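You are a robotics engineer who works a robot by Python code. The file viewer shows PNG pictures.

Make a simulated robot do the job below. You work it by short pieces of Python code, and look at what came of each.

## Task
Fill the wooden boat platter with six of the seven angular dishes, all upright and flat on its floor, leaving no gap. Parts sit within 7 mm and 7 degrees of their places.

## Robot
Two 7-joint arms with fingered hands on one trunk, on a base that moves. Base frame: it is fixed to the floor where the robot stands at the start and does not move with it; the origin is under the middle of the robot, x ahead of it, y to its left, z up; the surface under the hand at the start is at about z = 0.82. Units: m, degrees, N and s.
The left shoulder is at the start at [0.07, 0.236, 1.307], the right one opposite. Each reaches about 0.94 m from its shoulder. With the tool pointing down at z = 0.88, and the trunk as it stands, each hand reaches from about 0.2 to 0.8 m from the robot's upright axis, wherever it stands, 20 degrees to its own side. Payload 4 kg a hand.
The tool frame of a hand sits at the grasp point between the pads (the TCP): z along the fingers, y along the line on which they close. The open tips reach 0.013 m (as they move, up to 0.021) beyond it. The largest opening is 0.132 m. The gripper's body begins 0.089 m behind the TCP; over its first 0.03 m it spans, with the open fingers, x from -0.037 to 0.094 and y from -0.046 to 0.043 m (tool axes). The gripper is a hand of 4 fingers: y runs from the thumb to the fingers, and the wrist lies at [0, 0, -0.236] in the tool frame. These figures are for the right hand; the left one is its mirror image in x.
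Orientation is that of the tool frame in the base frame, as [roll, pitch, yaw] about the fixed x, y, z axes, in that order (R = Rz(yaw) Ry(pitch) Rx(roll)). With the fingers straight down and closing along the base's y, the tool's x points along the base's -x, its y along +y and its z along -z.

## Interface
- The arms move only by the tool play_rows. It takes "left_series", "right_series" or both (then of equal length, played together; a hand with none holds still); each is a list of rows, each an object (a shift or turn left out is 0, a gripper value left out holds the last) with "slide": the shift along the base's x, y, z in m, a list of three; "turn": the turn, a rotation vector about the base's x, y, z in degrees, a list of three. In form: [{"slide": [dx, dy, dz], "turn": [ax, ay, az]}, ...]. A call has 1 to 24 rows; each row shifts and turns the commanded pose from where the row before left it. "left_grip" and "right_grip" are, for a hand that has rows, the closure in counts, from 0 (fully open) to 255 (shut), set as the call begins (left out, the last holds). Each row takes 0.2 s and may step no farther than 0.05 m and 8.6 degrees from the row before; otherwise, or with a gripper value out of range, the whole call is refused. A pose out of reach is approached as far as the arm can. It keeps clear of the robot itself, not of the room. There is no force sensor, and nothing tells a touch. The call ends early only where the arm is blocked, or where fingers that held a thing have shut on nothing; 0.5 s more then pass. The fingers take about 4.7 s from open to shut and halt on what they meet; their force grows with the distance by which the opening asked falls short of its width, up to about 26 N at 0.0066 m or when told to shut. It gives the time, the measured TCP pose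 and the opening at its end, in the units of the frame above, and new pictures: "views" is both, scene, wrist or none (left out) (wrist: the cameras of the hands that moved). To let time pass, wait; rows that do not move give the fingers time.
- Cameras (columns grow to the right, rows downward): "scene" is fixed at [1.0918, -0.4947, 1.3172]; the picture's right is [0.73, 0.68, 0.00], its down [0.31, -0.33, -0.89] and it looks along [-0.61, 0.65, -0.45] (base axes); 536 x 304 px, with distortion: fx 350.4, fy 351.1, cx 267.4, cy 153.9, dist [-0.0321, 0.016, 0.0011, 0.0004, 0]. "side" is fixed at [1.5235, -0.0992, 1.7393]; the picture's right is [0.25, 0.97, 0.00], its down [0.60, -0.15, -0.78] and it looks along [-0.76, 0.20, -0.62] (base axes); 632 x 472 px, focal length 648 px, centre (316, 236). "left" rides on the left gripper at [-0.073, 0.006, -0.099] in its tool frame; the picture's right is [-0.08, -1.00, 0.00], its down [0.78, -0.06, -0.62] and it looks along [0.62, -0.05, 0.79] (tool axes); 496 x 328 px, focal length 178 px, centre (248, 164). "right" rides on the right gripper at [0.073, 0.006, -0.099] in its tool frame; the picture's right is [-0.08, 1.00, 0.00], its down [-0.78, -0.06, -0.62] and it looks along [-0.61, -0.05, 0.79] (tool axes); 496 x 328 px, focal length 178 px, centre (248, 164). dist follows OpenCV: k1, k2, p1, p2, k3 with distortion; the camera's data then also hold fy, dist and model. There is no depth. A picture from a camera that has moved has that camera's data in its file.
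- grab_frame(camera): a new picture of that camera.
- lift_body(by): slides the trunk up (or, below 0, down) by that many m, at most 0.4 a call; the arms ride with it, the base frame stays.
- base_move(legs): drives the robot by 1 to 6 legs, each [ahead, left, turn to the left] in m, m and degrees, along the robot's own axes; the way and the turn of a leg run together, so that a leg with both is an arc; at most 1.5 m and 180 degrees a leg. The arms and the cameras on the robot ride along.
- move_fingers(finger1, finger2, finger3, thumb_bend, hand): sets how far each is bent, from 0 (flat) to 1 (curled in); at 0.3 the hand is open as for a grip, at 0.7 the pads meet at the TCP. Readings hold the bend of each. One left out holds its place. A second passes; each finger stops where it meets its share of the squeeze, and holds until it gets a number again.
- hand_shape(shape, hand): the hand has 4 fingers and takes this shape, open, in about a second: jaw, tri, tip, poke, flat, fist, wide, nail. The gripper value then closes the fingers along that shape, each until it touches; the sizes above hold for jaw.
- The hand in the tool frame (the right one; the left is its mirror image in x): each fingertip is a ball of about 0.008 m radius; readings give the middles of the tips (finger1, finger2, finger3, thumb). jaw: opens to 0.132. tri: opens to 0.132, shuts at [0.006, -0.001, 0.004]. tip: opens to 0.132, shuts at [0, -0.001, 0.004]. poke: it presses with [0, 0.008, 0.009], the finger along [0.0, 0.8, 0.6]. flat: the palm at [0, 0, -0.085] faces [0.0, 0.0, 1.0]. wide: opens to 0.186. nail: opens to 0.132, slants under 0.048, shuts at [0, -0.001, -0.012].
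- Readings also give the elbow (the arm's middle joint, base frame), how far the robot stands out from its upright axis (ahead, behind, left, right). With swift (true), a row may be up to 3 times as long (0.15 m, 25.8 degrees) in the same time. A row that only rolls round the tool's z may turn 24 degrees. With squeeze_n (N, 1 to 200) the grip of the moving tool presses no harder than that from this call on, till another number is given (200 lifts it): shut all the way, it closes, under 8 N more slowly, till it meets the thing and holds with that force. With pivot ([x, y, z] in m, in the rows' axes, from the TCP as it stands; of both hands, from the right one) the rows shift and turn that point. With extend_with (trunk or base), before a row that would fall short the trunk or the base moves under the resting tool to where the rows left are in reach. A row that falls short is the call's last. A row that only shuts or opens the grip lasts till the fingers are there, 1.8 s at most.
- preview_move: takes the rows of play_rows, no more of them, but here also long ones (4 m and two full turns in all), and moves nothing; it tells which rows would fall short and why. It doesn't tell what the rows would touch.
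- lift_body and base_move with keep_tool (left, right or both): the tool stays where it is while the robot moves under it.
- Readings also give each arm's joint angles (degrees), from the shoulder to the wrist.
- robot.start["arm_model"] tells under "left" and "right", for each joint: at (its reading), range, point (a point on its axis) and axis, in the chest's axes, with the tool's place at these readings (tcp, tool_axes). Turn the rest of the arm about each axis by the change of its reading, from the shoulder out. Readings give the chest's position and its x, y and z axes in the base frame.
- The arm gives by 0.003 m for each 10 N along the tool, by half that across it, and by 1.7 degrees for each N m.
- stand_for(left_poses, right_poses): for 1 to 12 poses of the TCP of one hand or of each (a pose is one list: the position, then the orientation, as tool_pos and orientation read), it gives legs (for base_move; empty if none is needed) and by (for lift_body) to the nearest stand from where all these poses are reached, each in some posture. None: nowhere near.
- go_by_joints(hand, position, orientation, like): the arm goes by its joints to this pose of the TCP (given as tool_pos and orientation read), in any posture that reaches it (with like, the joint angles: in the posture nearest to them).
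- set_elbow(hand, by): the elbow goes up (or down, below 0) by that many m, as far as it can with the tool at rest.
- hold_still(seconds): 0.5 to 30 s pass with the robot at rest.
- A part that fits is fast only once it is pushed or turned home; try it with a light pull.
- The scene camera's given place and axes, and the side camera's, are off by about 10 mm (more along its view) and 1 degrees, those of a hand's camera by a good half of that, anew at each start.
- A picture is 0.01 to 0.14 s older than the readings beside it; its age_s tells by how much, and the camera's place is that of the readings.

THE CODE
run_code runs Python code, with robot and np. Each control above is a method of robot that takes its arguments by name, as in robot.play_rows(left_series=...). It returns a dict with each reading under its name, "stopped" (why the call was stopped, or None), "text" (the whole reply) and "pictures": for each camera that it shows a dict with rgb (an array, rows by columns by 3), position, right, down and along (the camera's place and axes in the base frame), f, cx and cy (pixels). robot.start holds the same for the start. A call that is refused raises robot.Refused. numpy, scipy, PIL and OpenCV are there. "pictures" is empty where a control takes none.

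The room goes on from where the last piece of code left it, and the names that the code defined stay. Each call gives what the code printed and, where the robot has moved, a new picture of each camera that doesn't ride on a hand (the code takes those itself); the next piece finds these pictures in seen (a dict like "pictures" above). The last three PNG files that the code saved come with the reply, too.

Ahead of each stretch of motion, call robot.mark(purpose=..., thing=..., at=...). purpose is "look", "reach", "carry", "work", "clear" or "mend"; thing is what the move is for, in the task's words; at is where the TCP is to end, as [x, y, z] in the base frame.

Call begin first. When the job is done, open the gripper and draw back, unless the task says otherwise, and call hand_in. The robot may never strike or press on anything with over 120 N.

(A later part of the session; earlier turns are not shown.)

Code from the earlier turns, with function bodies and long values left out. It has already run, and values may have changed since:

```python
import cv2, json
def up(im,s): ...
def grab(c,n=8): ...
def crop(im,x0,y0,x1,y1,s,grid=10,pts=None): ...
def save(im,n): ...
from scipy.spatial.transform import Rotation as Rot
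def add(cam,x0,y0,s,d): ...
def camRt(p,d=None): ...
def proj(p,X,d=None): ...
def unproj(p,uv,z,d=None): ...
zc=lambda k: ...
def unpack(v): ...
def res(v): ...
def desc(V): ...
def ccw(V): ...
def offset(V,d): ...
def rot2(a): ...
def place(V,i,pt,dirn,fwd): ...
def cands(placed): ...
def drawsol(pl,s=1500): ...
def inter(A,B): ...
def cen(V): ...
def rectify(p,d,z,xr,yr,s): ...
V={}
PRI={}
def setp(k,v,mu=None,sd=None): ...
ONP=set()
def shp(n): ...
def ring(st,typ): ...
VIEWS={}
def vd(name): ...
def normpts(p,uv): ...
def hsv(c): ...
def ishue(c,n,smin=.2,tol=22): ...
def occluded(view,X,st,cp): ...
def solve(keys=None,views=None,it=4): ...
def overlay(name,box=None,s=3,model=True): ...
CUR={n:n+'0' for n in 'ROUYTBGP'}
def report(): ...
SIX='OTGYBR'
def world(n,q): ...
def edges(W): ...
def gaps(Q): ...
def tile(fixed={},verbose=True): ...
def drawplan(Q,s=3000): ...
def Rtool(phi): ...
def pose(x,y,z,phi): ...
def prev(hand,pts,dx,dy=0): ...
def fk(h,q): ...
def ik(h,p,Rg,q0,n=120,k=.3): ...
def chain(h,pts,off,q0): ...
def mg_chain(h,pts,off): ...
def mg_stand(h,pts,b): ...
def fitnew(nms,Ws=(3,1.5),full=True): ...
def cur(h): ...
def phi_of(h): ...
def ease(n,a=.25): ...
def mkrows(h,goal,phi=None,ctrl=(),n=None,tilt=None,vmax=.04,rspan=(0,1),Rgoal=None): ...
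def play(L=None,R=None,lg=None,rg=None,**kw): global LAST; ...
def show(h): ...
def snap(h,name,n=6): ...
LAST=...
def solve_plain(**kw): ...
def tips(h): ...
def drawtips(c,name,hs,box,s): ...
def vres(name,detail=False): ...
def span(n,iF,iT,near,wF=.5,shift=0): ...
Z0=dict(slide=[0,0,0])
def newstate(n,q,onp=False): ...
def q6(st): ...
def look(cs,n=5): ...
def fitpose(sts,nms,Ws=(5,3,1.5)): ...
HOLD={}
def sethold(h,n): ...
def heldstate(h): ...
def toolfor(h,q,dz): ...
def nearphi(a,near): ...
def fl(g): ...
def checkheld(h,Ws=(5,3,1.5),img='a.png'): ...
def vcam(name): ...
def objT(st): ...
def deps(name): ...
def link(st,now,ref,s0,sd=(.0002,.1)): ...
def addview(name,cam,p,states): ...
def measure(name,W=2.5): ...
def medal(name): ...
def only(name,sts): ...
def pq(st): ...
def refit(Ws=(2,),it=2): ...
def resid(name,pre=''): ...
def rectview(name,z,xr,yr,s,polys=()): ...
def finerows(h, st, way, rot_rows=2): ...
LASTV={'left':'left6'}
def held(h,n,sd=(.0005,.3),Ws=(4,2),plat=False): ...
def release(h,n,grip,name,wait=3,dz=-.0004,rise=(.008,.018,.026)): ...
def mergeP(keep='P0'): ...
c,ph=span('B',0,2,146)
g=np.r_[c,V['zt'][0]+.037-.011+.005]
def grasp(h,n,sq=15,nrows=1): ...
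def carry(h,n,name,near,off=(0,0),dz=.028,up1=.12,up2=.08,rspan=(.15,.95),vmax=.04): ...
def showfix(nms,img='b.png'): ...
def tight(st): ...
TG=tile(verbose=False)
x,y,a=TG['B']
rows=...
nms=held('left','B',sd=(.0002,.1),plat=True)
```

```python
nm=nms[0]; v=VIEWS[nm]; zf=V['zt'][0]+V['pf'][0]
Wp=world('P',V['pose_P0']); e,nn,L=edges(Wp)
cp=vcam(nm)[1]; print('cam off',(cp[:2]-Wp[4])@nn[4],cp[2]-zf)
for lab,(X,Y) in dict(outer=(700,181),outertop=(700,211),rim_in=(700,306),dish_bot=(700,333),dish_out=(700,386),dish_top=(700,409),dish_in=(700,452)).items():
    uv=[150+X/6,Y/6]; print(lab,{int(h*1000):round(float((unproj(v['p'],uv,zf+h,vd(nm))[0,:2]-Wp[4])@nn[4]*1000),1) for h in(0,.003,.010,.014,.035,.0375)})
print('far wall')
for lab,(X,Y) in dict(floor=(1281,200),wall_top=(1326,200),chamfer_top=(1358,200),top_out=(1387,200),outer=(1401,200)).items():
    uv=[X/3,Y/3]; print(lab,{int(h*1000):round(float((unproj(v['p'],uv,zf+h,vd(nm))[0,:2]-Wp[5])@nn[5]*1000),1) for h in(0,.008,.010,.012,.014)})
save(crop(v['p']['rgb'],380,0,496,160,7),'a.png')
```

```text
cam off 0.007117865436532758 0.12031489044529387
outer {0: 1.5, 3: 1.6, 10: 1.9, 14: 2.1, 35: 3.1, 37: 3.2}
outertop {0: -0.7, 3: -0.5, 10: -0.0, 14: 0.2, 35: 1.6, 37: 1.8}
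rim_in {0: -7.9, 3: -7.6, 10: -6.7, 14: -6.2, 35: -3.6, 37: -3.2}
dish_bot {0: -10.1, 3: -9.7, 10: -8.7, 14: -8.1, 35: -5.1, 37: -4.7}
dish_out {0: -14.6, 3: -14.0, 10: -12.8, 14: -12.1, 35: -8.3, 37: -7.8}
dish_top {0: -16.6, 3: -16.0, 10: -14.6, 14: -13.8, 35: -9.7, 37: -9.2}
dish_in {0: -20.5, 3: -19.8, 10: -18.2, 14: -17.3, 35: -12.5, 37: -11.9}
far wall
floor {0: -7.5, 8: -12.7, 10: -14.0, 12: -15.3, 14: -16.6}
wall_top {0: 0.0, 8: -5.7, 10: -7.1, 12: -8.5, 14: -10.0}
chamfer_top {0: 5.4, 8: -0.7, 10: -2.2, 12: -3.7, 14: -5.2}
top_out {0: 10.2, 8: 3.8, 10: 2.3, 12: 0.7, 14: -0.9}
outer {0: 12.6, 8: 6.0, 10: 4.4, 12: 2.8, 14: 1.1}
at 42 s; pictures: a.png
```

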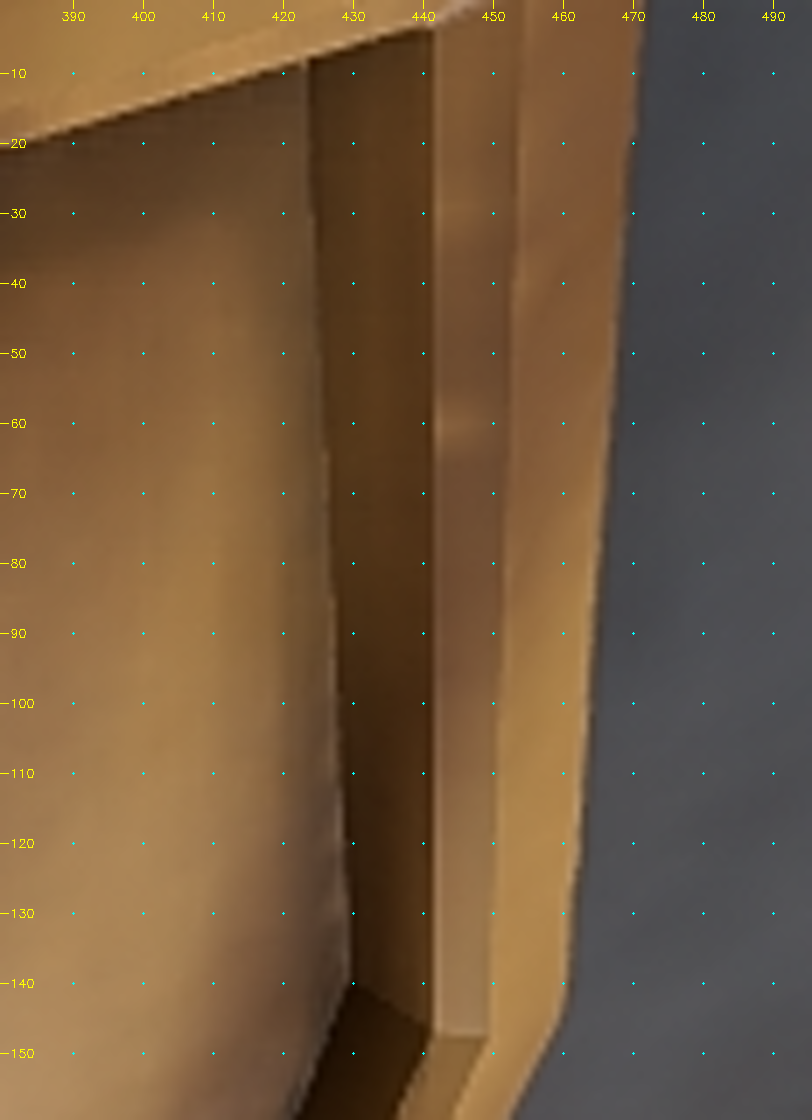

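```python
mergeP()
st=release('left','B',0,'blue dish',wait=2)
c,ph=span('G',2,4,105)
p=cur('left')[0]; g=np.r_[c+[0,.005],.985]
robot.mark(purpose='reach',thing='green dish',at=fl(g))
play(L=mkrows('left',g,155,ctrl=[p+[0,.02,.07]]))
nms=look(['left','side','scene'])
for m in nms[1:]: only(m,[st])
fitpose([st],nms,(4,2)); refit(); TG=tile()
for n in 'TB': pq(CUR[n]); print(TG[n][:2],np.degrees(TG[n][2]))
print(span('R',0,2,224,.6))
save(overlay(nms[0]),'a.png')
```

```text
left t 44.9 [0.4675, 0.2862, 0.9111] [-179.7, 0.2, -108.8] phi 161.2 gap 0.1318 q [95.7, 31.4, -113.8, 126.6, -70.3, -8.7, -22.1] chest z 1.3069  
gap 109.4 finger at 33 of 96 thumb at 50 of 96
left t 46.8 [0.5181, 0.4567, 0.9868] [-179.9, -0.4, -114.6] phi 155.4 gap 0.1318 q [112.6, 56.0, -120.3, 120.0, -73.8, 5.3, -59.1] chest z 1.3072  
(86, 1.2772503938915536, 0.06976744186046512) {'left12': (3, 36, ['B4', 'G0']), 'side12': (3, 3, []), 'scene12': (2, 2, [])}
B4 [0.4661 0.2901] [15.18] sd [0.22 0.25] [0.3]
left12 [ 0.8 -0.6 -0.2] [-0.02  0.11 -0.03]
(1344, 0.8432749007873869, 0.058779761904761904) 11.220479249954224
scene [ 7.9  1.9 -7.2] [ 0.12 -0.59  1.09] [0.46 0.3 ] sd [1.2 0.9 0.9]
side [ 2.9 -4.3  4.8] [-0.54 -0.19  0.63] [0.43 0.35] sd [1.5 1.1 1. ]
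left [ 3.8 -0.4 11. ] [-0.32  0.11  0.04] [0.53 0.58] sd [0.4 0.4 0.5]
right [-5.6  3.2  5.9] [ 0.02 -0.42  0.62] [0.39 0.73] sd [0.6 0.6 0.6]
{'zt': (821.6, 0.5), 'h': (35.6, 0.2), 'r': (1.6, 0.0), 'bo': (-0.4, 0.2), 'zm': (4.2, 0.2), 'ph': (20.9, 0.4), 'pr': (1.8, 0.5), 'pf': (9.3, 0.1), 'pin': (-7.6, 0.5), 'pbo': (-2.1, 0.6)}
centre-line gaps (rim, dish) mm [9.7736 7.5255] rms 0.4462165766236594
{'O2T2': [7.5, 7.8], 'O0P8': [9.6, 10.1], 'O1P0': [10.3, 9.5], 'T4G0': [7.6, 7.3], 'T4Y1': [7.6, 7.4], 'T0P7': [9.0, 10.0], 'T3P1': [10.2, 8.8], 'G4Y2': [8.2, 7.9], 'G3B3': [7.3, 7.8], 'G3R0': [7.6, 7.7], 'G1P1': [10.0, 10.2], 'G2P2': [10.0, 10.0], 'Y3R0': [7.3, 7.5], 'Y0P6': [10.7, 10.0], 'B2R1': [6.9, 6.9], 'B0P3': [9.1, 9.2], 'B1P4': [10.0, 9.6], 'R2P4': [10.3, 10.1], 'R3P5': [9.3, 8.6], 'R4P6': [9.9, 10.0]}
T5 [0.5214 0.0758 0.8309] [  0.     0.   172.47] above floor 0.0
[0.5225 0.0762] 172.61987121670828
B4 [0.4659 0.2902 0.8309] [ 0.    0.   14.81] above floor 0.0
[0.4657 0.2908] 15.045895100071533
gap 119.5 finger at 58 of 111 thumb at 36 of 44
(array([ 0.4817, -0.1715]), np.float64(222.59376961369782))
at 47 s; pictures: scene, side, a.png
```

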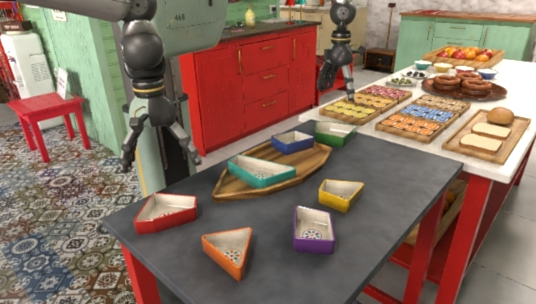

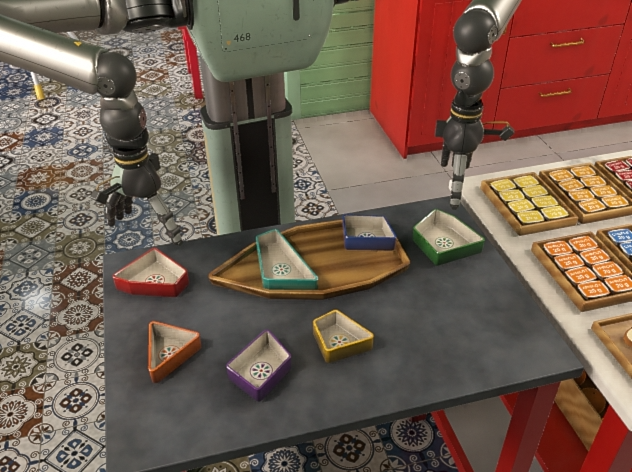

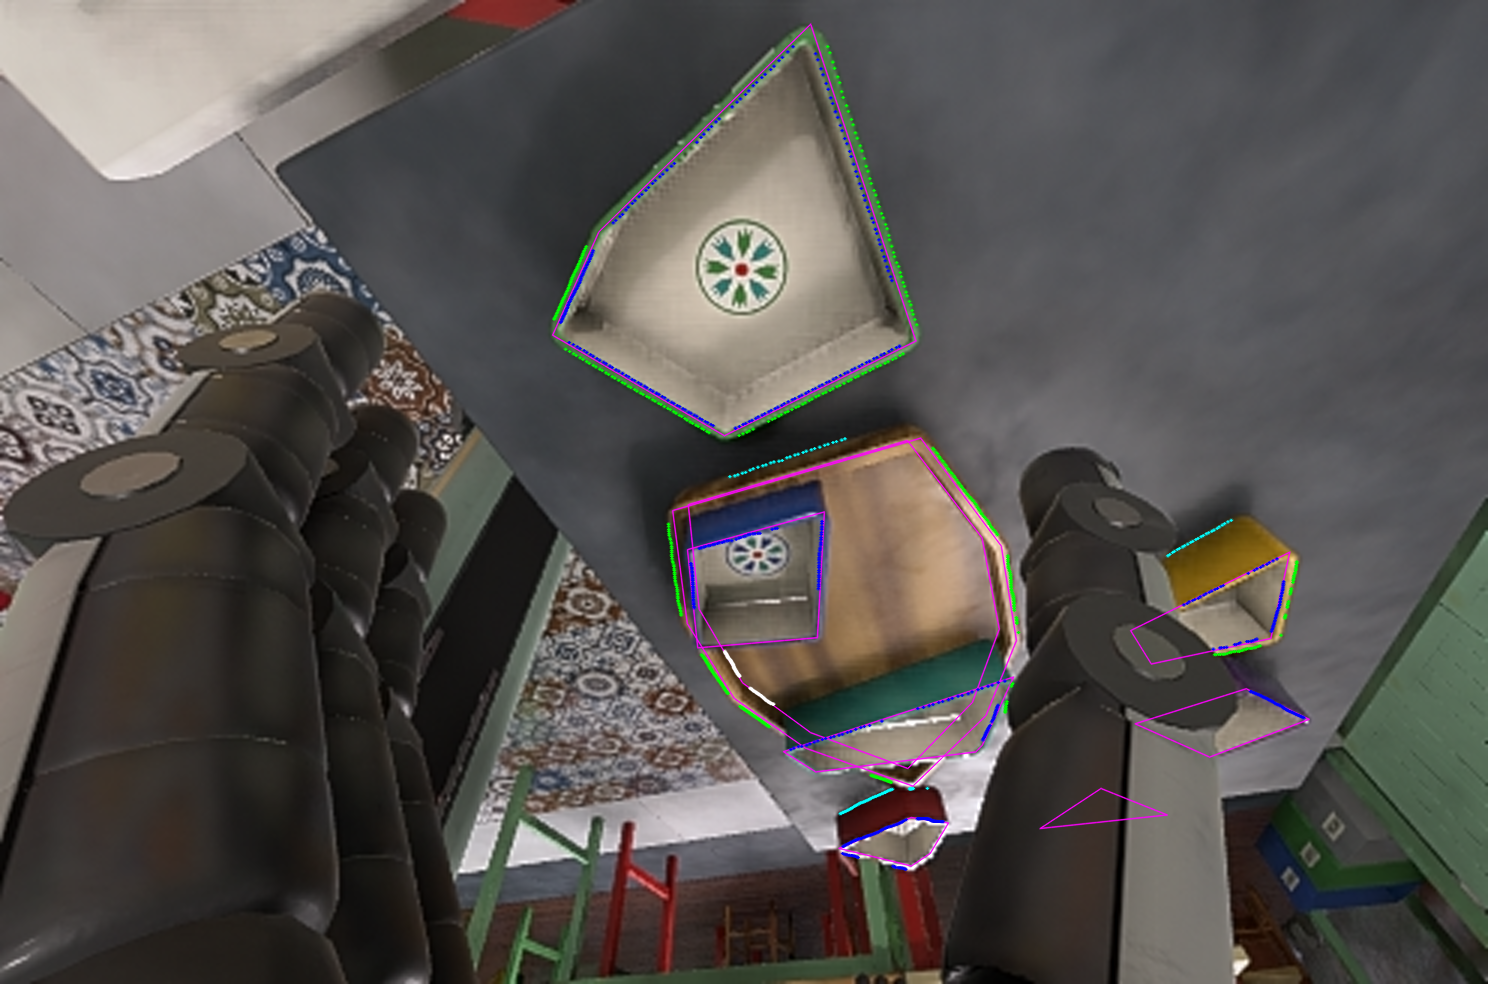

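```python
def intool(nm,uv,x):
    p,R=VIEWS[nm]['tool']; Rc,cp=vcam(nm); d=R.inv().apply(Rc@normpts(VIEWS[nm]['p'],[np.array(uv)/3])[0]); o=R.inv().apply(cp-p); return ((o+d*(x-o[0])/d[0])[1:]*1000).round(1)
for nm,pts in dict(left2=[(245,342),(125,475),(1118,512),(1146,650)],left3=[(282,345),(95,482),(1068,509),(1193,673)],left4=[(374,341),(155,468),(1020,505),(1180,667)]).items():
    print(nm,'DIP',intool(nm,pts[0],-.0325),'PIP',intool(nm,pts[1],-.0335),'thumb DIP',intool(nm,pts[2],-.011),'PIP',intool(nm,pts[3],-.012))
for wF,sh in ((.5,0),(.5,-.005),(.5,.005),(.4,-.003)): print(wF,sh,span('R',0,2,224,wF,sh))
```

```text
left2 DIP [ 64.3 -21.2] PIP [ 53.2 -51. ] thumb DIP [-68.4 -18.9] PIP [-54.8 -48.3]
left3 DIP [ 61.9 -20.1] PIP [ 57.1 -51.6] thumb DIP [-59.3 -18.5] PIP [-58.7 -51.4]
left4 DIP [ 51.7 -17.9] PIP [ 54.1 -50.1] thumb DIP [-50.8 -18.8] PIP [-57.7 -51.3]
gap 119.4 finger at 56 of 111 thumb at 34 of 44
0.5 0 (array([ 0.4815, -0.1715]), np.float64(223.90553964499844))
gap 118.2 finger at 61 of 111 thumb at 29 of 44
0.5 -0.005 (array([ 0.478 , -0.1679]), np.float64(223.90553964499844))
gap 120.5 finger at 51 of 111 thumb at 39 of 44
0.5 0.005 (array([ 0.4849, -0.1751]), np.float64(223.90553964499844))
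gap 118.7 finger at 58 of 111 thumb at 29 of 44
0.4 -0.003 (array([ 0.4791, -0.1693]), np.float64(225.21730967629912))
at 47 s; pictures: none, as the robot has not moved
```

```python
c,ph=span('R',0,2,224,.55,-.006); c=c+.001*np.array([np.cos(np.radians(ph)),np.sin(np.radians(ph))]); gR=np.r_[c,V['zt'][0]+.037-.010+.005]
robot.mark(purpose='reach',thing='red dish',at=fl(gR))
play(R=mkrows('right',gR+[0,0,.016],ph,vmax=.03))
nms=look(['right']); fitpose([],nms,(5,3,2))
refit()
c,ph=span('R',0,2,224,.55,-.006); print(c,ph)
def truetool(h,nm):
    v=VIEWS[nm]; d=V['v_'+nm]; Rn=v['R0']@cv2.Rodrigues(d[3:])[0]; tn=v['t0']+v['R0']@d[:3]
    A=[(w['tool'][1].inv()*Rot.from_matrix(w['R0']),w['tool'][1].inv().apply(w['t0']-w['tool'][0])) for w in VIEWS.values() if w['cam']==h and w.get('tool')]
    Rm=Rot.concatenate([a[0] for a in A]).mean(); tm=np.array([-.073 if h=='left' else .073,.006,-.0987])
    Rt=Rot.from_matrix(Rn)*Rm.inv(); return tn-Rt.apply(tm),Rt
p,Rt=truetool('right',nms[0]); print(p,Rt.as_euler('xyz',degrees=True))
W=world('R',V['pose_R0']); e,nn,L=edges(W); T=Rt.apply(LAST['right_fingertips'])+p
print('clear',[round(float((T[k,:2]-W[i])@nn[i]*1000-10),1) for k,i in enumerate((0,0,0,2))])
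save(drawtips(overlay(nms[0]),nms[0],['right'],(0,0),3),'a.png')
```

```text
gap 118.1 finger at 63 of 111 thumb at 29 of 44
right t 48.2 [0.4771, -0.1658, 0.8699] [179.7, -0.1, -46.6] phi 223.4 gap 0.1321 q [94.6, 68.6, -124.0, 129.4, -65.3, -17.1, -70.9] chest z 1.3099  
(36, 0.5602544277030507, 0.027777777777777776) {'right13': (0, 17, ['R0'])}
right13 [ 0.7 -0.5  0. ] [-0.08 -0.06 -0.17]
(1380, 0.8228651197591547, 0.059420289855072465) 11.325676202774048
scene [ 8.3  1.9 -7.2] [ 0.12 -0.6   1.09] [0.43 0.3 ] sd [1.2 0.9 0.9]
side [ 2.9 -3.8  5.1] [-0.52 -0.2   0.62] [0.41 0.33] sd [1.4 1.1 1. ]
left [ 3.8 -0.4 10.9] [-0.33  0.11  0.03] [0.5  0.58] sd [0.4 0.4 0.5]
right [-5.5  3.1  5.9] [ 0.01 -0.43  0.56] [0.4  0.72] sd [0.5 0.5 0.6]
{'zt': (821.7, 0.5), 'h': (35.6, 0.2), 'r': (1.6, 0.0), 'bo': (-0.4, 0.2), 'zm': (4.2, 0.2), 'ph': (21.0, 0.4), 'pr': (1.7, 0.5), 'pf': (9.3, 0.1), 'pin': (-7.8, 0.4), 'pbo': (-2.1, 0.6)}
gap 118.1 finger at 63 of 111 thumb at 29 of 44
[ 0.4775 -0.167 ] 223.2222388270958
[ 0.477  -0.1658  0.8689] [179.8616  -0.0832 -46.54  ]
clear [4.4, 7.6, 9.6, 7.5]
at 48 s; pictures: scene, side, a.png
```

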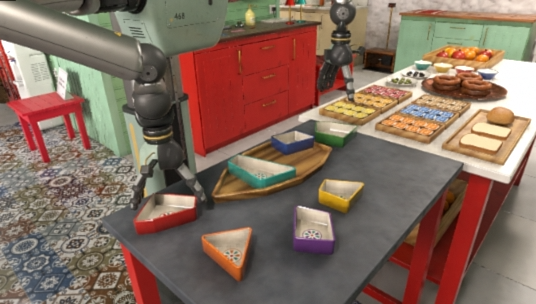

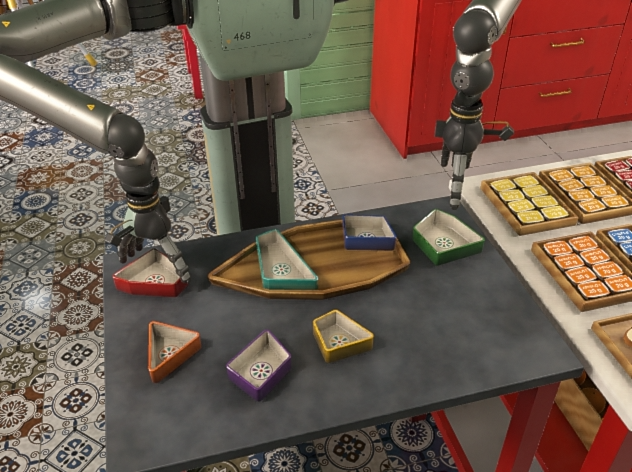

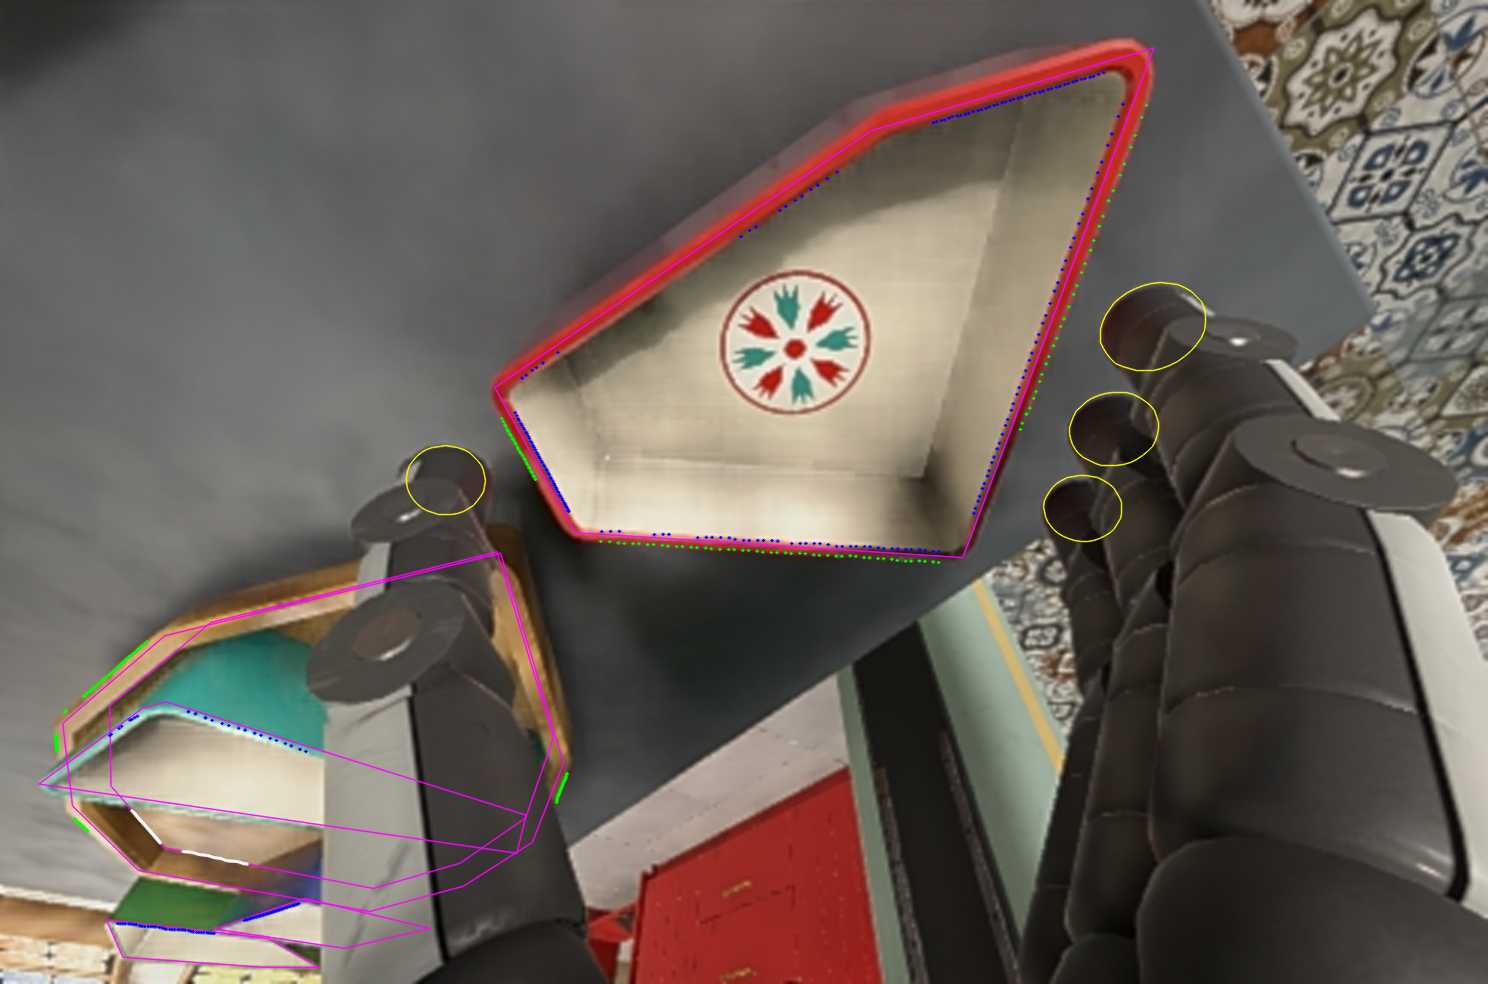

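```python
y=Rt.apply([0,1,0]); d=np.r_[y[:2]*.0008,gR[2]-p[2]]
play(R=[dict(slide=(d*a).tolist()) for a in(.4,.4,.2)])
if not LAST['stopped']: nms=grasp('right','R')
```

```text
right t 49.2 [0.4764, -0.1676, 0.8542] [179.8, -0.1, -46.6] phi 223.4 gap 0.1321 q [90.4, 68.8, -121.6, 127.9, -64.3, -18.6, -72.7] chest z 1.3073  
right t 50.9 [0.4767, -0.1672, 0.8544] [179.8, -0.1, -46.6] phi 223.4 gap 0.1173 q [90.4, 68.8, -121.6, 127.9, -64.4, -18.6, -72.6] chest z 1.3074  
[[0.0238, 0.0667, 0.0053], [0.0005, 0.0638, 0.0053], [-0.0235, 0.062, 0.0068], [0.0, -0.0679, 0.0053]]
(64, 0.6733112649591296, 0.0625) {'right14': (8, 17, ['R1']), 'side14': (6, 6, ['R1']), 'scene14': (7, 7, [])}
R1 [ 0.4757 -0.1712] [-0.03] sd [0.21 0.25] [0.12]
right14 [1.  0.6 0.4] [-0.07 -0.14  0.04]
moved [ 0.6  0.2 -0. ]
in hand [ 2.1  3.4 32.8] up [0.1 0.2]
at 51 s; pictures: scene, side, a.png
```

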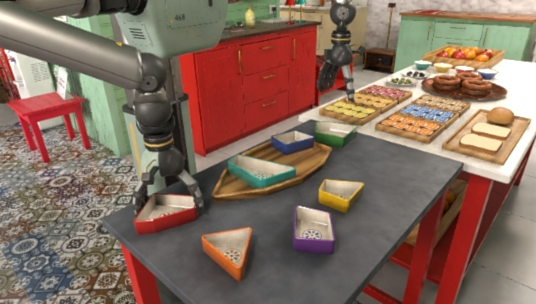

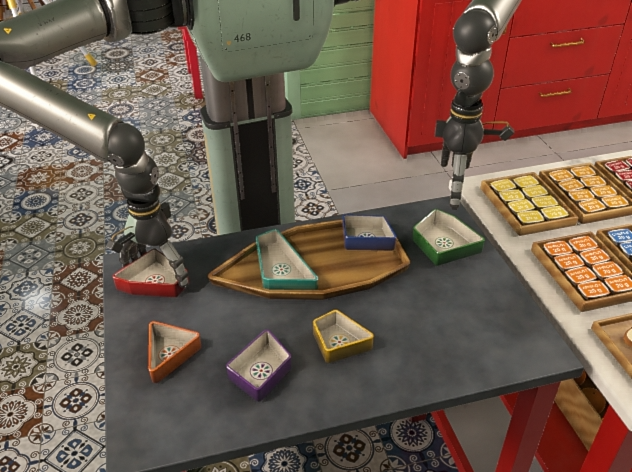

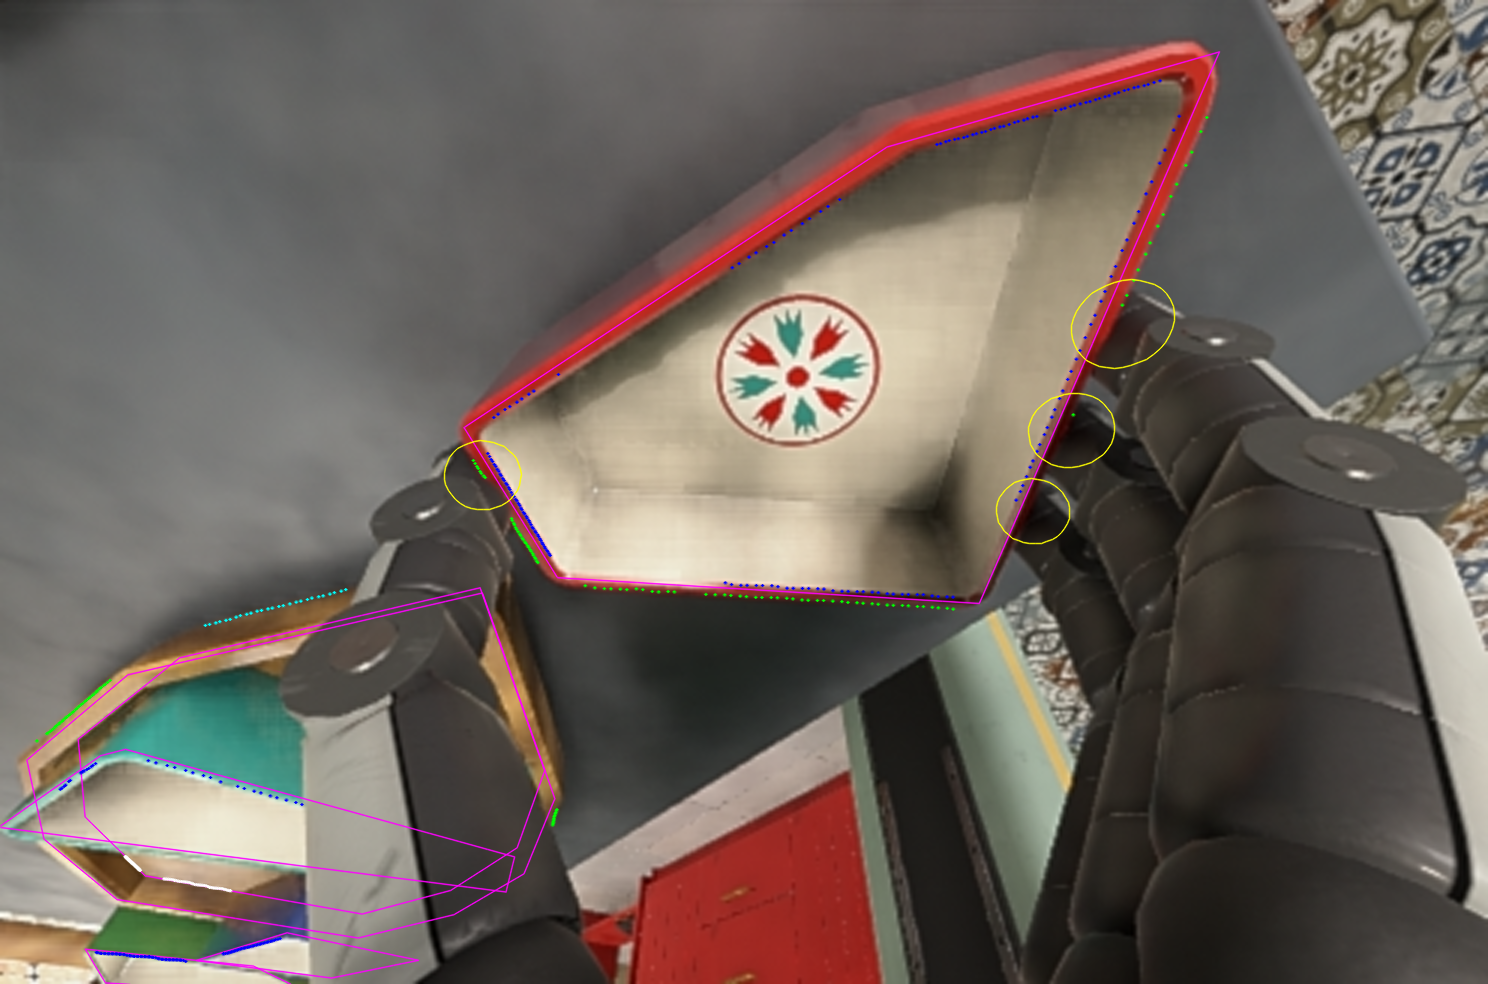

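```python
def medshift(h,a,b):
    try: return np.round(list(v for k,v in VIEWS[b]['M'].items() if k[0]==HOLD[h][0])[0]-list(v for k,v in VIEWS[a]['M'].items() if k[0]==HOLD[h][0])[0],2)
    except IndexError: return None
g0,_,_=toolfor('right',TG['R'],0)
robot.mark(purpose='carry',thing='red dish',at=fl(g0))
p=cur('right')[0]; v0=LASTV['right']
play(R=mkrows('right',p+[.001,.004,.04],ctrl=[p+[0,0,.03]],n=4))
nms=held('right','R',sd=(.002,2),Ws=(6,3,2)); save(overlay(nms[0]),'a.png'); ms=medshift('right',v0,nms[0]); print('medallion shift px',ms)
if ms is not None and np.abs(ms).max()<2 and not LAST['stopped']:
    v0=nms[0]
    if carry('right','R','red dish',264,off=(.001,-.006),dz=.047,up1=.05,up2=.04,rspan=(0,.9)):
        nms=held('right','R',sd=(.001,1),Ws=(5,3,2)); save(overlay(nms[0]),'a.png'); showfix(nms); print('medallion shift px',medshift('right',v0,nms[0]))
        n2=look(['left']); fitpose([],n2,(3,2)); save(overlay(n2[0]),'c.png')
```

```text
right t 52.0 [0.4759, -0.1628, 0.8953] [-179.6, 0.0, -46.5] phi 223.5 gap 0.1159 q [95.0, 70.9, -118.4, 132.6, -70.7, -14.8, -68.7] chest z 1.3073  
(56, 1.0911675958871667, 0.17857142857142858) ['right15', 'side15', 'scene15'] slip [0.1 0.2 0.1] [-0.33  0.39  0.33] v [ 0.  -0.3 -0.4] [ 0.02  0.01 -0.23]
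R2 [ 0.4763 -0.1681  0.862 ] [-0.03 -0.01  0.51] above floor 31.0
in hand [ 4.1  3.6 33.3] up [-0.03 -0.41]
target [0.5508 0.2711] 40.05
medallion shift px [-0.21  0.43]
16 every row is in reach
right t 56.1 [0.5487, 0.2679, 0.9122] [-179.7, 0.0, -7.1] phi 262.9 gap 0.1159 q [95.0, -6.8, -111.1, 84.8, -68.5, 6.6, -75.1] chest z 1.3049  
(70, 1.3476780718343, 0.07142857142857142) ['right16', 'side16', 'scene16'] slip [-0.5 -0.1 -0.1] [ 0.53 -0.19  0.25] v [ 0.5 -1.1 -0. ] [-0.06 -0.05  0.2 ]
R3 [0.5515 0.2634 0.8784] [ 0.44  0.1  39.94] above floor 47.5
in hand [ 3.3  4.3 33.7] up [ 0.39 -0.08]
target [0.5508 0.2711] 40.05
medallion shift px [0.03 0.04]
(64, 1.039567446377577, 0.125) {'left17': (0, 30, ['B4', 'G0'])}
left17 [ 0.2 -0.7 -0.1] [ 0.02 -0.12 -0.03]
at 56 s; pictures: scene, side, a.png, b.png, c.png
```

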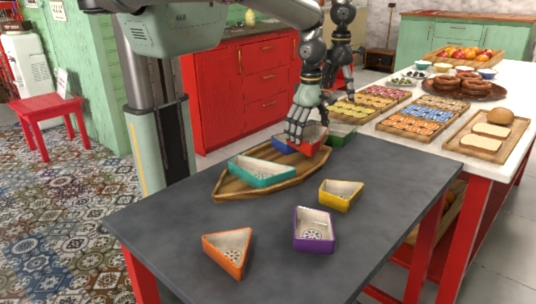

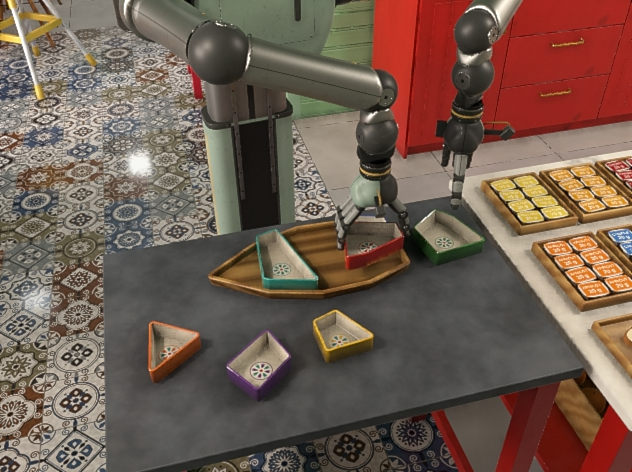

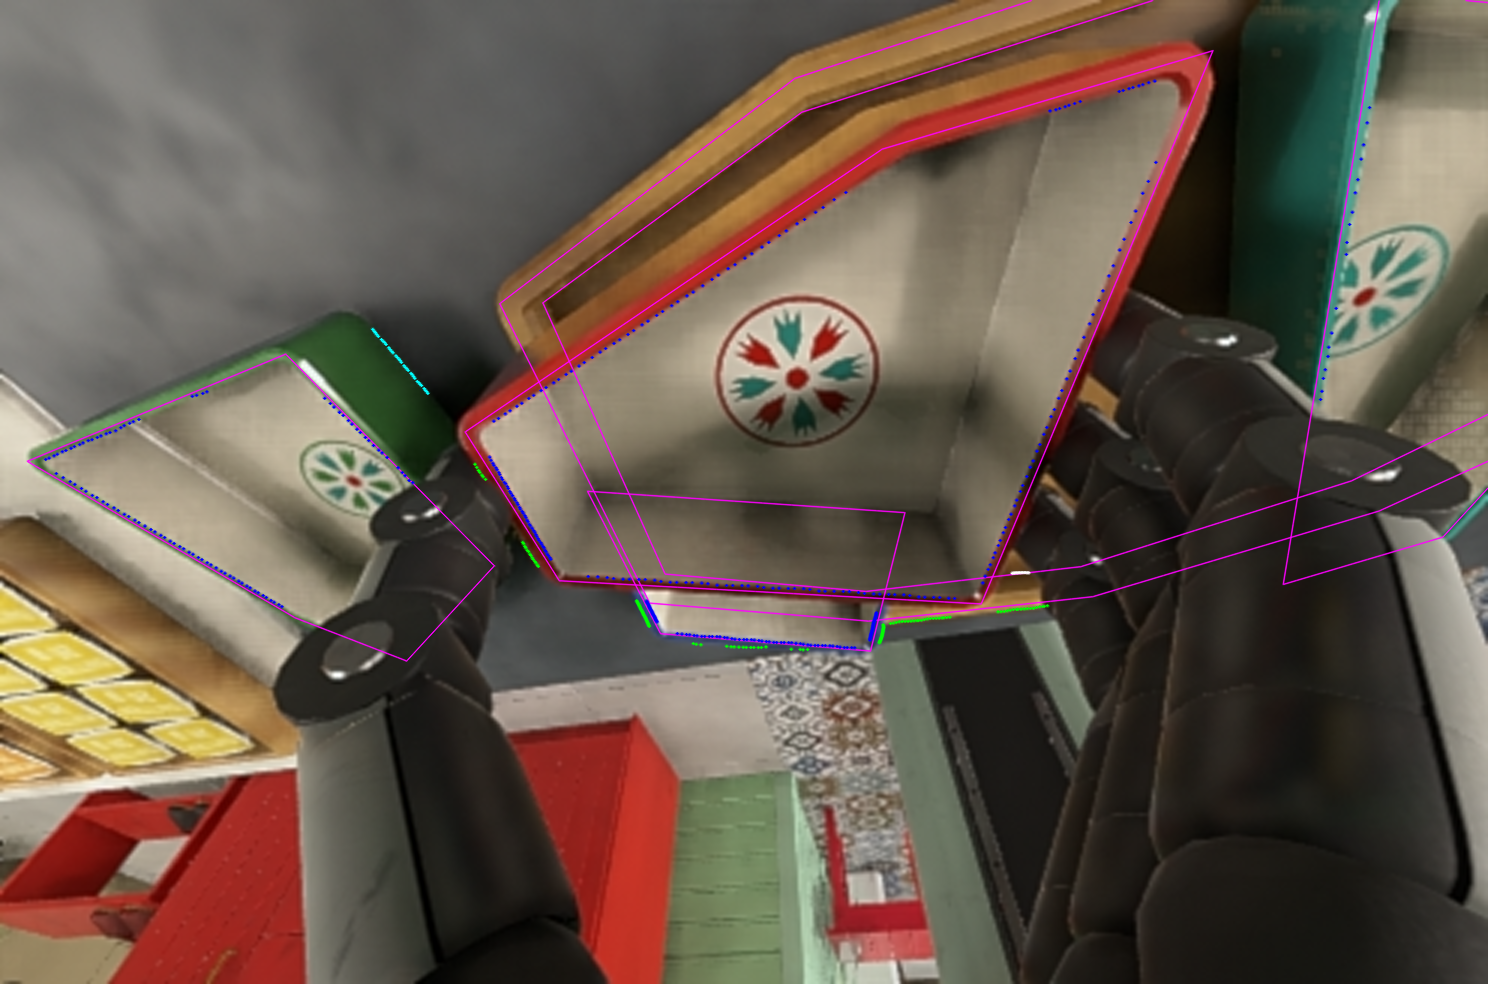

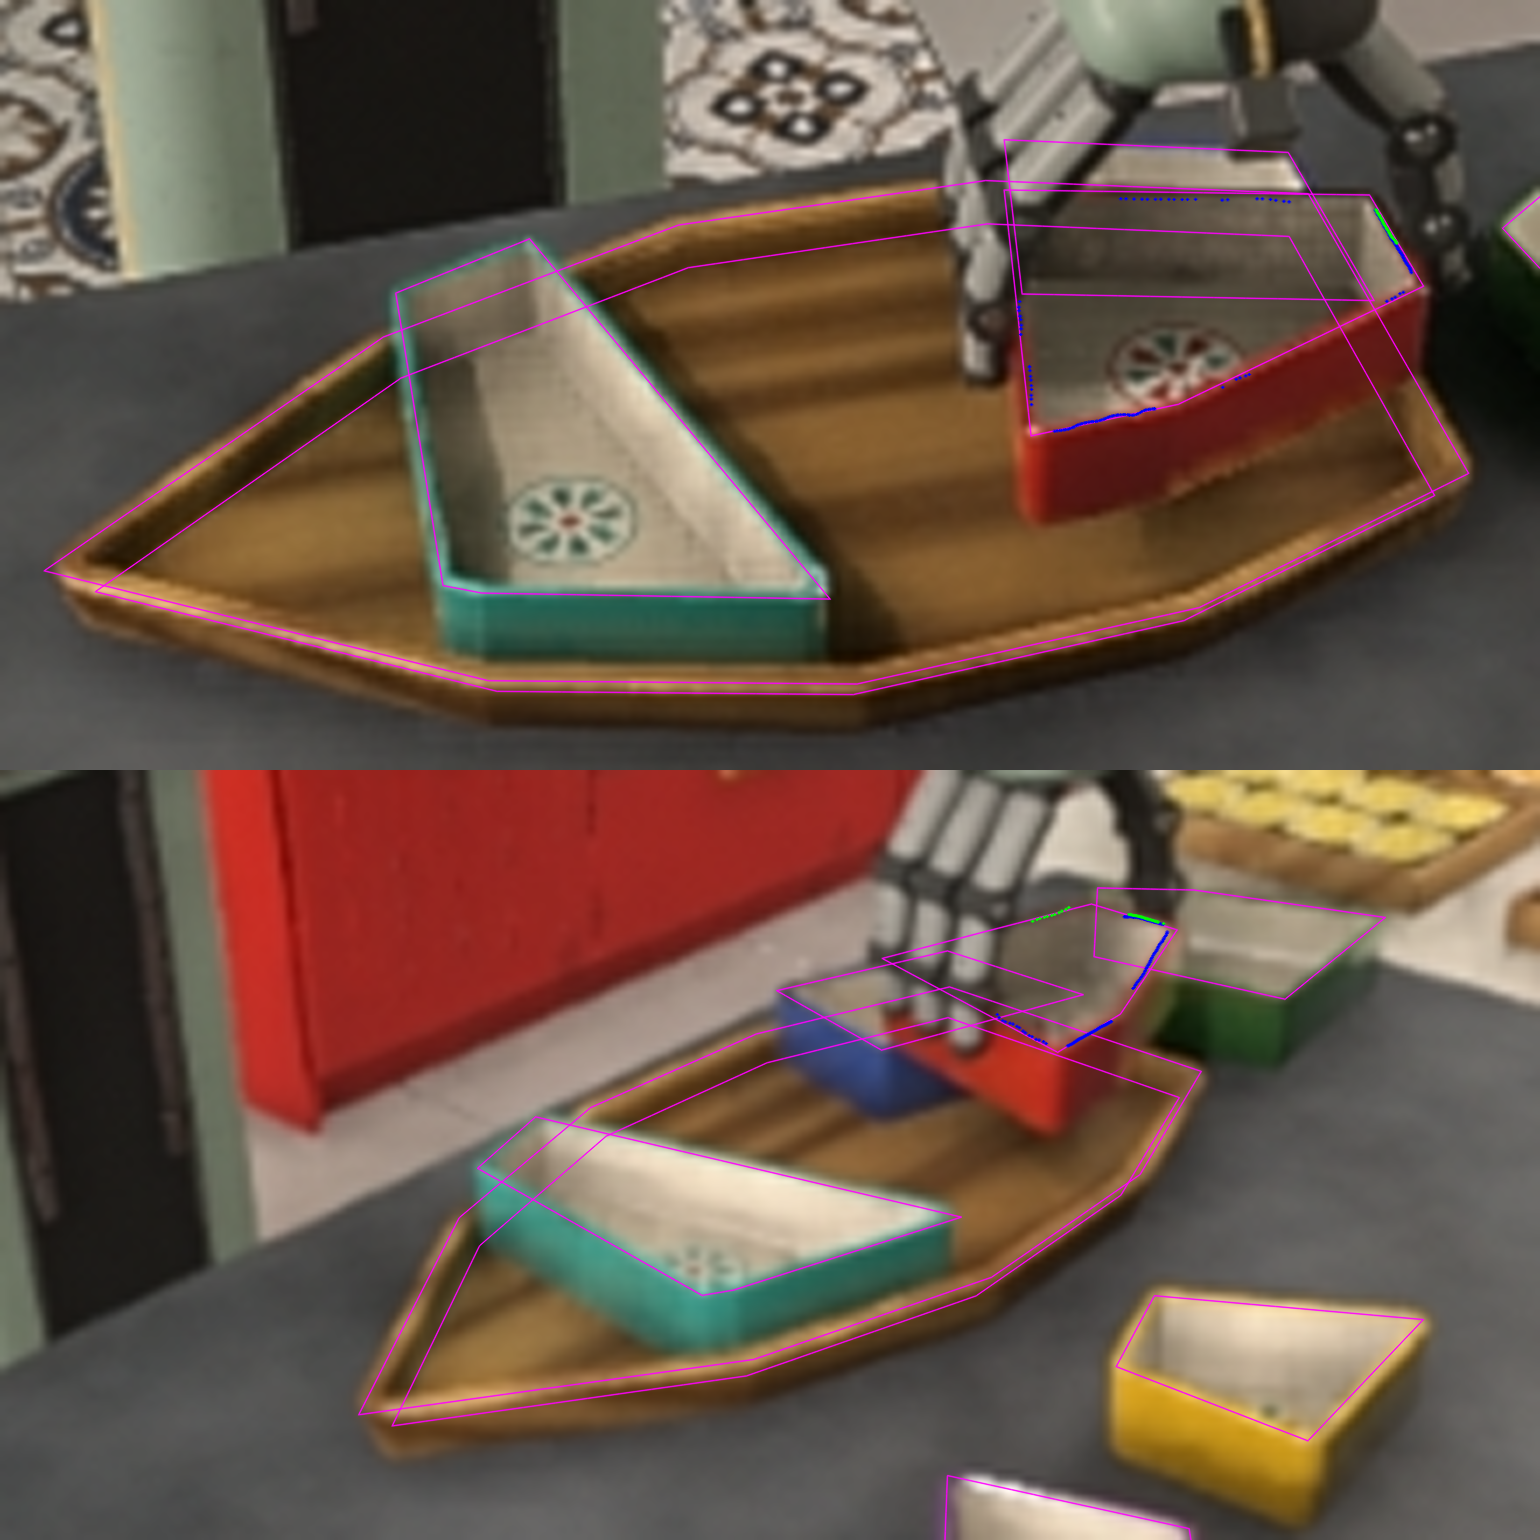

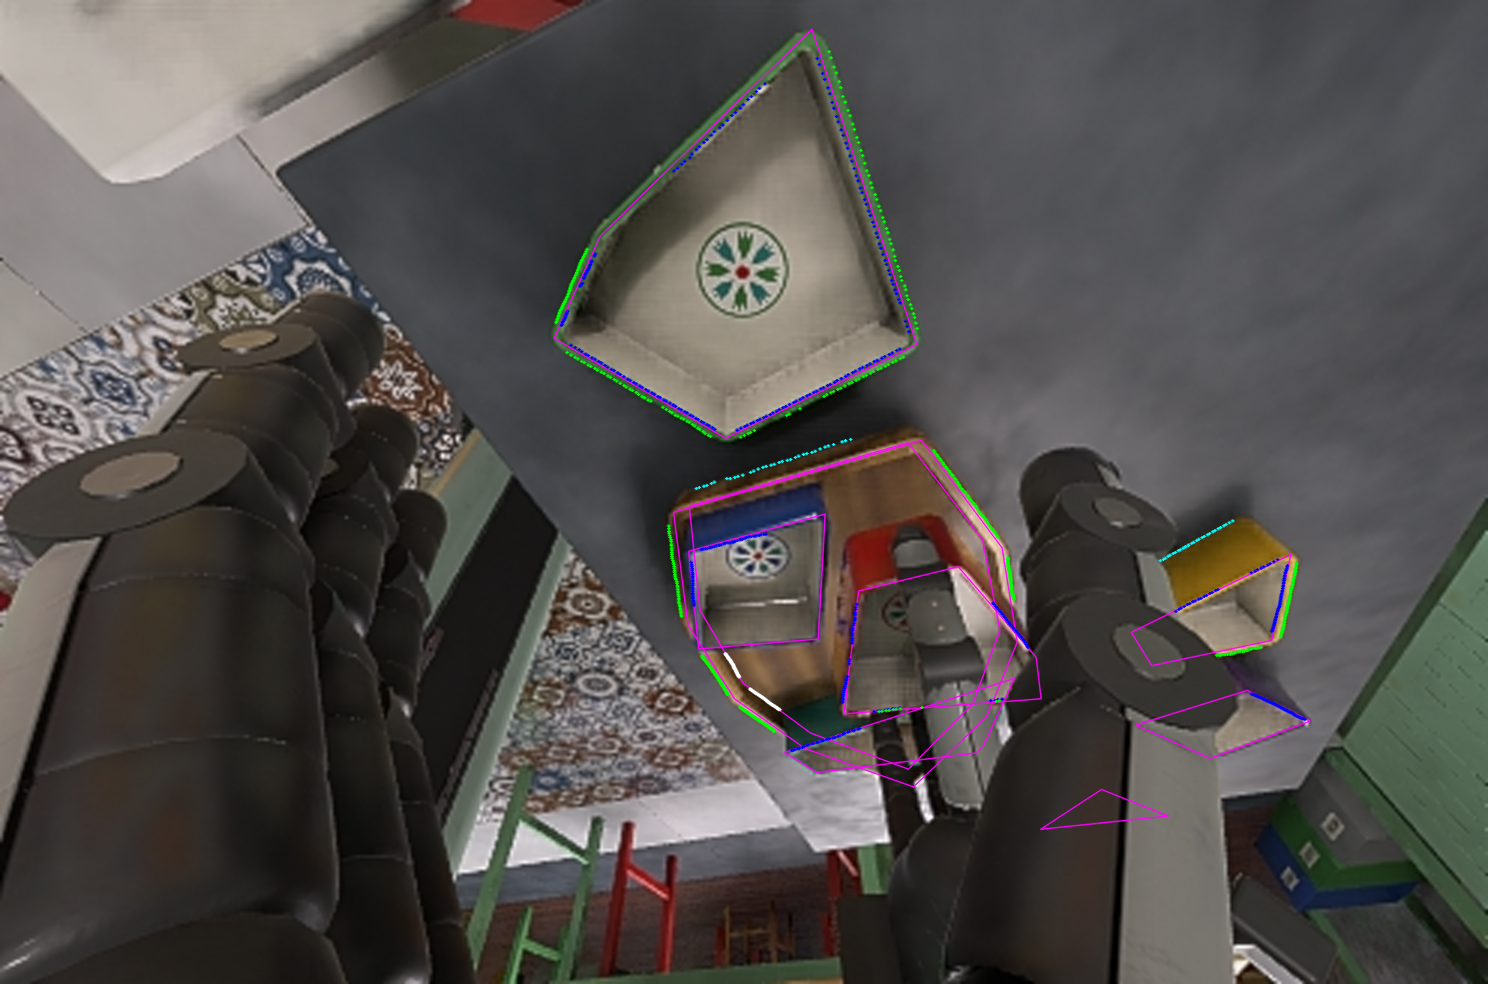

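```python
tight('R3'); PRI['pose_R2']=(np.zeros(6),np.r_[[.0003]*3,[np.radians(.2)]*3])
refit(); TG=tile(); pq('R3'); x,y,a=TG['R']; print(TG['R'])
def placed(): return {n:V['pose_'+CUR[n]] for n in SIX if CUR[n] in ONP}
def gapsof(n,q):
    Q=placed(); Q[n]=np.array(q); print({''.join(map(str,k)):(g*1000).round(1).tolist() for k,g in gaps(Q).items() if n in(k[0],k[2])})
gapsof('R',TG['R']); gapsof('R',TG['R']+[-.0006,-.006,0])
rows=finerows('right','R3',([(x,y-.007,.043),(x,y-.006,.036),(x,y-.006,.026),(x-.0006,y-.006,.016),(x-.0006,y-.006,.008),(x-.0006,y-.004,.003),(x-.0003,y-.0015,.001),(x,y+.0004,.0006),(x,y+.0004,-.0004)],a))
play(R=rows); v0=LASTV['right']
nms=held('right','R',sd=(.0003,.2),plat=True); save(overlay(nms[0]),'a.png'); showfix(nms); print('medallion shift px',medshift('right',v0,nms[0]))
gapsof('R',q6(CUR['R'])[[0,1,5]])
n2=look(['left']); fitpose([],n2,(3,2)); save(overlay(n2[0],(210,135,350,265),9),'c.png')
```

```text
(1640, 0.8561453588260763, 0.06951219512195123) 13.654008388519287
scene [ 9.1  1.4 -7.5] [ 0.09 -0.65  1.1 ] [0.46 0.18] sd [1.1 0.8 0.8]
side [ 3.4 -3.   5.4] [-0.49 -0.22  0.59] [0.38 0.31] sd [1.4 1.1 1. ]
left [ 3.8 -0.4 11.1] [-0.34  0.12 -0.  ] [0.47 0.61] sd [0.4 0.4 0.5]
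right [-5.3  2.9  5.7] [-0.01 -0.42  0.54] [0.48 0.73] sd [0.4 0.4 0.5]
{'zt': (821.6, 0.5), 'h': (35.7, 0.2), 'r': (1.6, 0.0), 'bo': (-0.4, 0.2), 'zm': (4.3, 0.2), 'ph': (21.1, 0.4), 'pr': (1.6, 0.5), 'pf': (9.4, 0.1), 'pin': (-7.8, 0.4), 'pbo': (-2.2, 0.5)}
centre-line gaps (rim, dish) mm [9.9879 7.4312] rms 0.399462990026595
{'O2T2': [7.4, 7.6], 'O0P8': [9.7, 10.4], 'O1P0': [10.5, 9.7], 'T4G0': [7.4, 7.3], 'T4Y1': [7.5, 7.4], 'T0P7': [9.3, 10.3], 'T3P1': [10.7, 8.9], 'G4Y2': [8.0, 7.7], 'G3B3': [7.2, 7.8], 'G3R0': [7.4, 7.5], 'G1P1': [10.2, 10.2], 'G2P2': [10.2, 10.3], 'Y3R0': [7.2, 7.5], 'Y0P6': [10.8, 10.0], 'B2R1': [6.8, 7.0], 'B0P3': [9.3, 9.6], 'B1P4': [10.4, 9.8], 'R2P4': [10.3, 10.2], 'R3P5': [9.4, 9.7], 'R4P6': [9.9, 9.9]}
R3 [0.5515 0.2637 0.8781] [ 0.26  0.24 39.75] above floor 47.1
[0.5503 0.2708 0.7019]
{'B2R1': [5.8, 7.4], 'R2P4': [10.3, 10.2], 'R3P5': [9.4, 9.7], 'R4P6': [9.9, 9.9]}
{'B2R1': [7.0, 8.5], 'R2P4': [16.3, 16.2], 'R3P5': [12.0, 12.3], 'R4P6': [10.8, 10.8]}
right t 58.0 [0.5475, 0.2758, 0.8644] [180.0, -0.6, -6.5] phi 263.5 gap 0.1158 q [90.3, -9.9, -114.9, 79.7, -65.5, 3.8, -77.0] chest z 1.305  
(102, 1.1166917519531692, 0.11764705882352941) ['right18', 'side18', 'scene18'] slip [-0.3 -0.3  0.1] [ 0.31 -0.11  0.13] v [ 0.9 -0.6  0.8] [0.1  0.01 0.03]
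R4 [0.5485 0.271  0.8309] [-0.16 -0.23 40.5 ] above floor -0.0
in hand [ 1.2  4.7 33.5] up [0.32 0.06]
platter [ 0.56  0.29 -0.33]
target [0.5503 0.2708] 40.21
medallion shift px [0.37 0.17]
{'B2R1': [3.8, 5.8], 'R2P4': [10.4, 10.0], 'R3P5': [12.7, 12.1], 'R4P6': [12.5, 12.2]}
(68, 1.011872370039048, 0.17647058823529413) {'left19': (0, 32, ['B4', 'G0'])}
left19 [-0.  -0.6  0.1] [ 0.03 -0.1   0.  ]
at 58 s; pictures: scene, side, a.png, b.png, c.png
```

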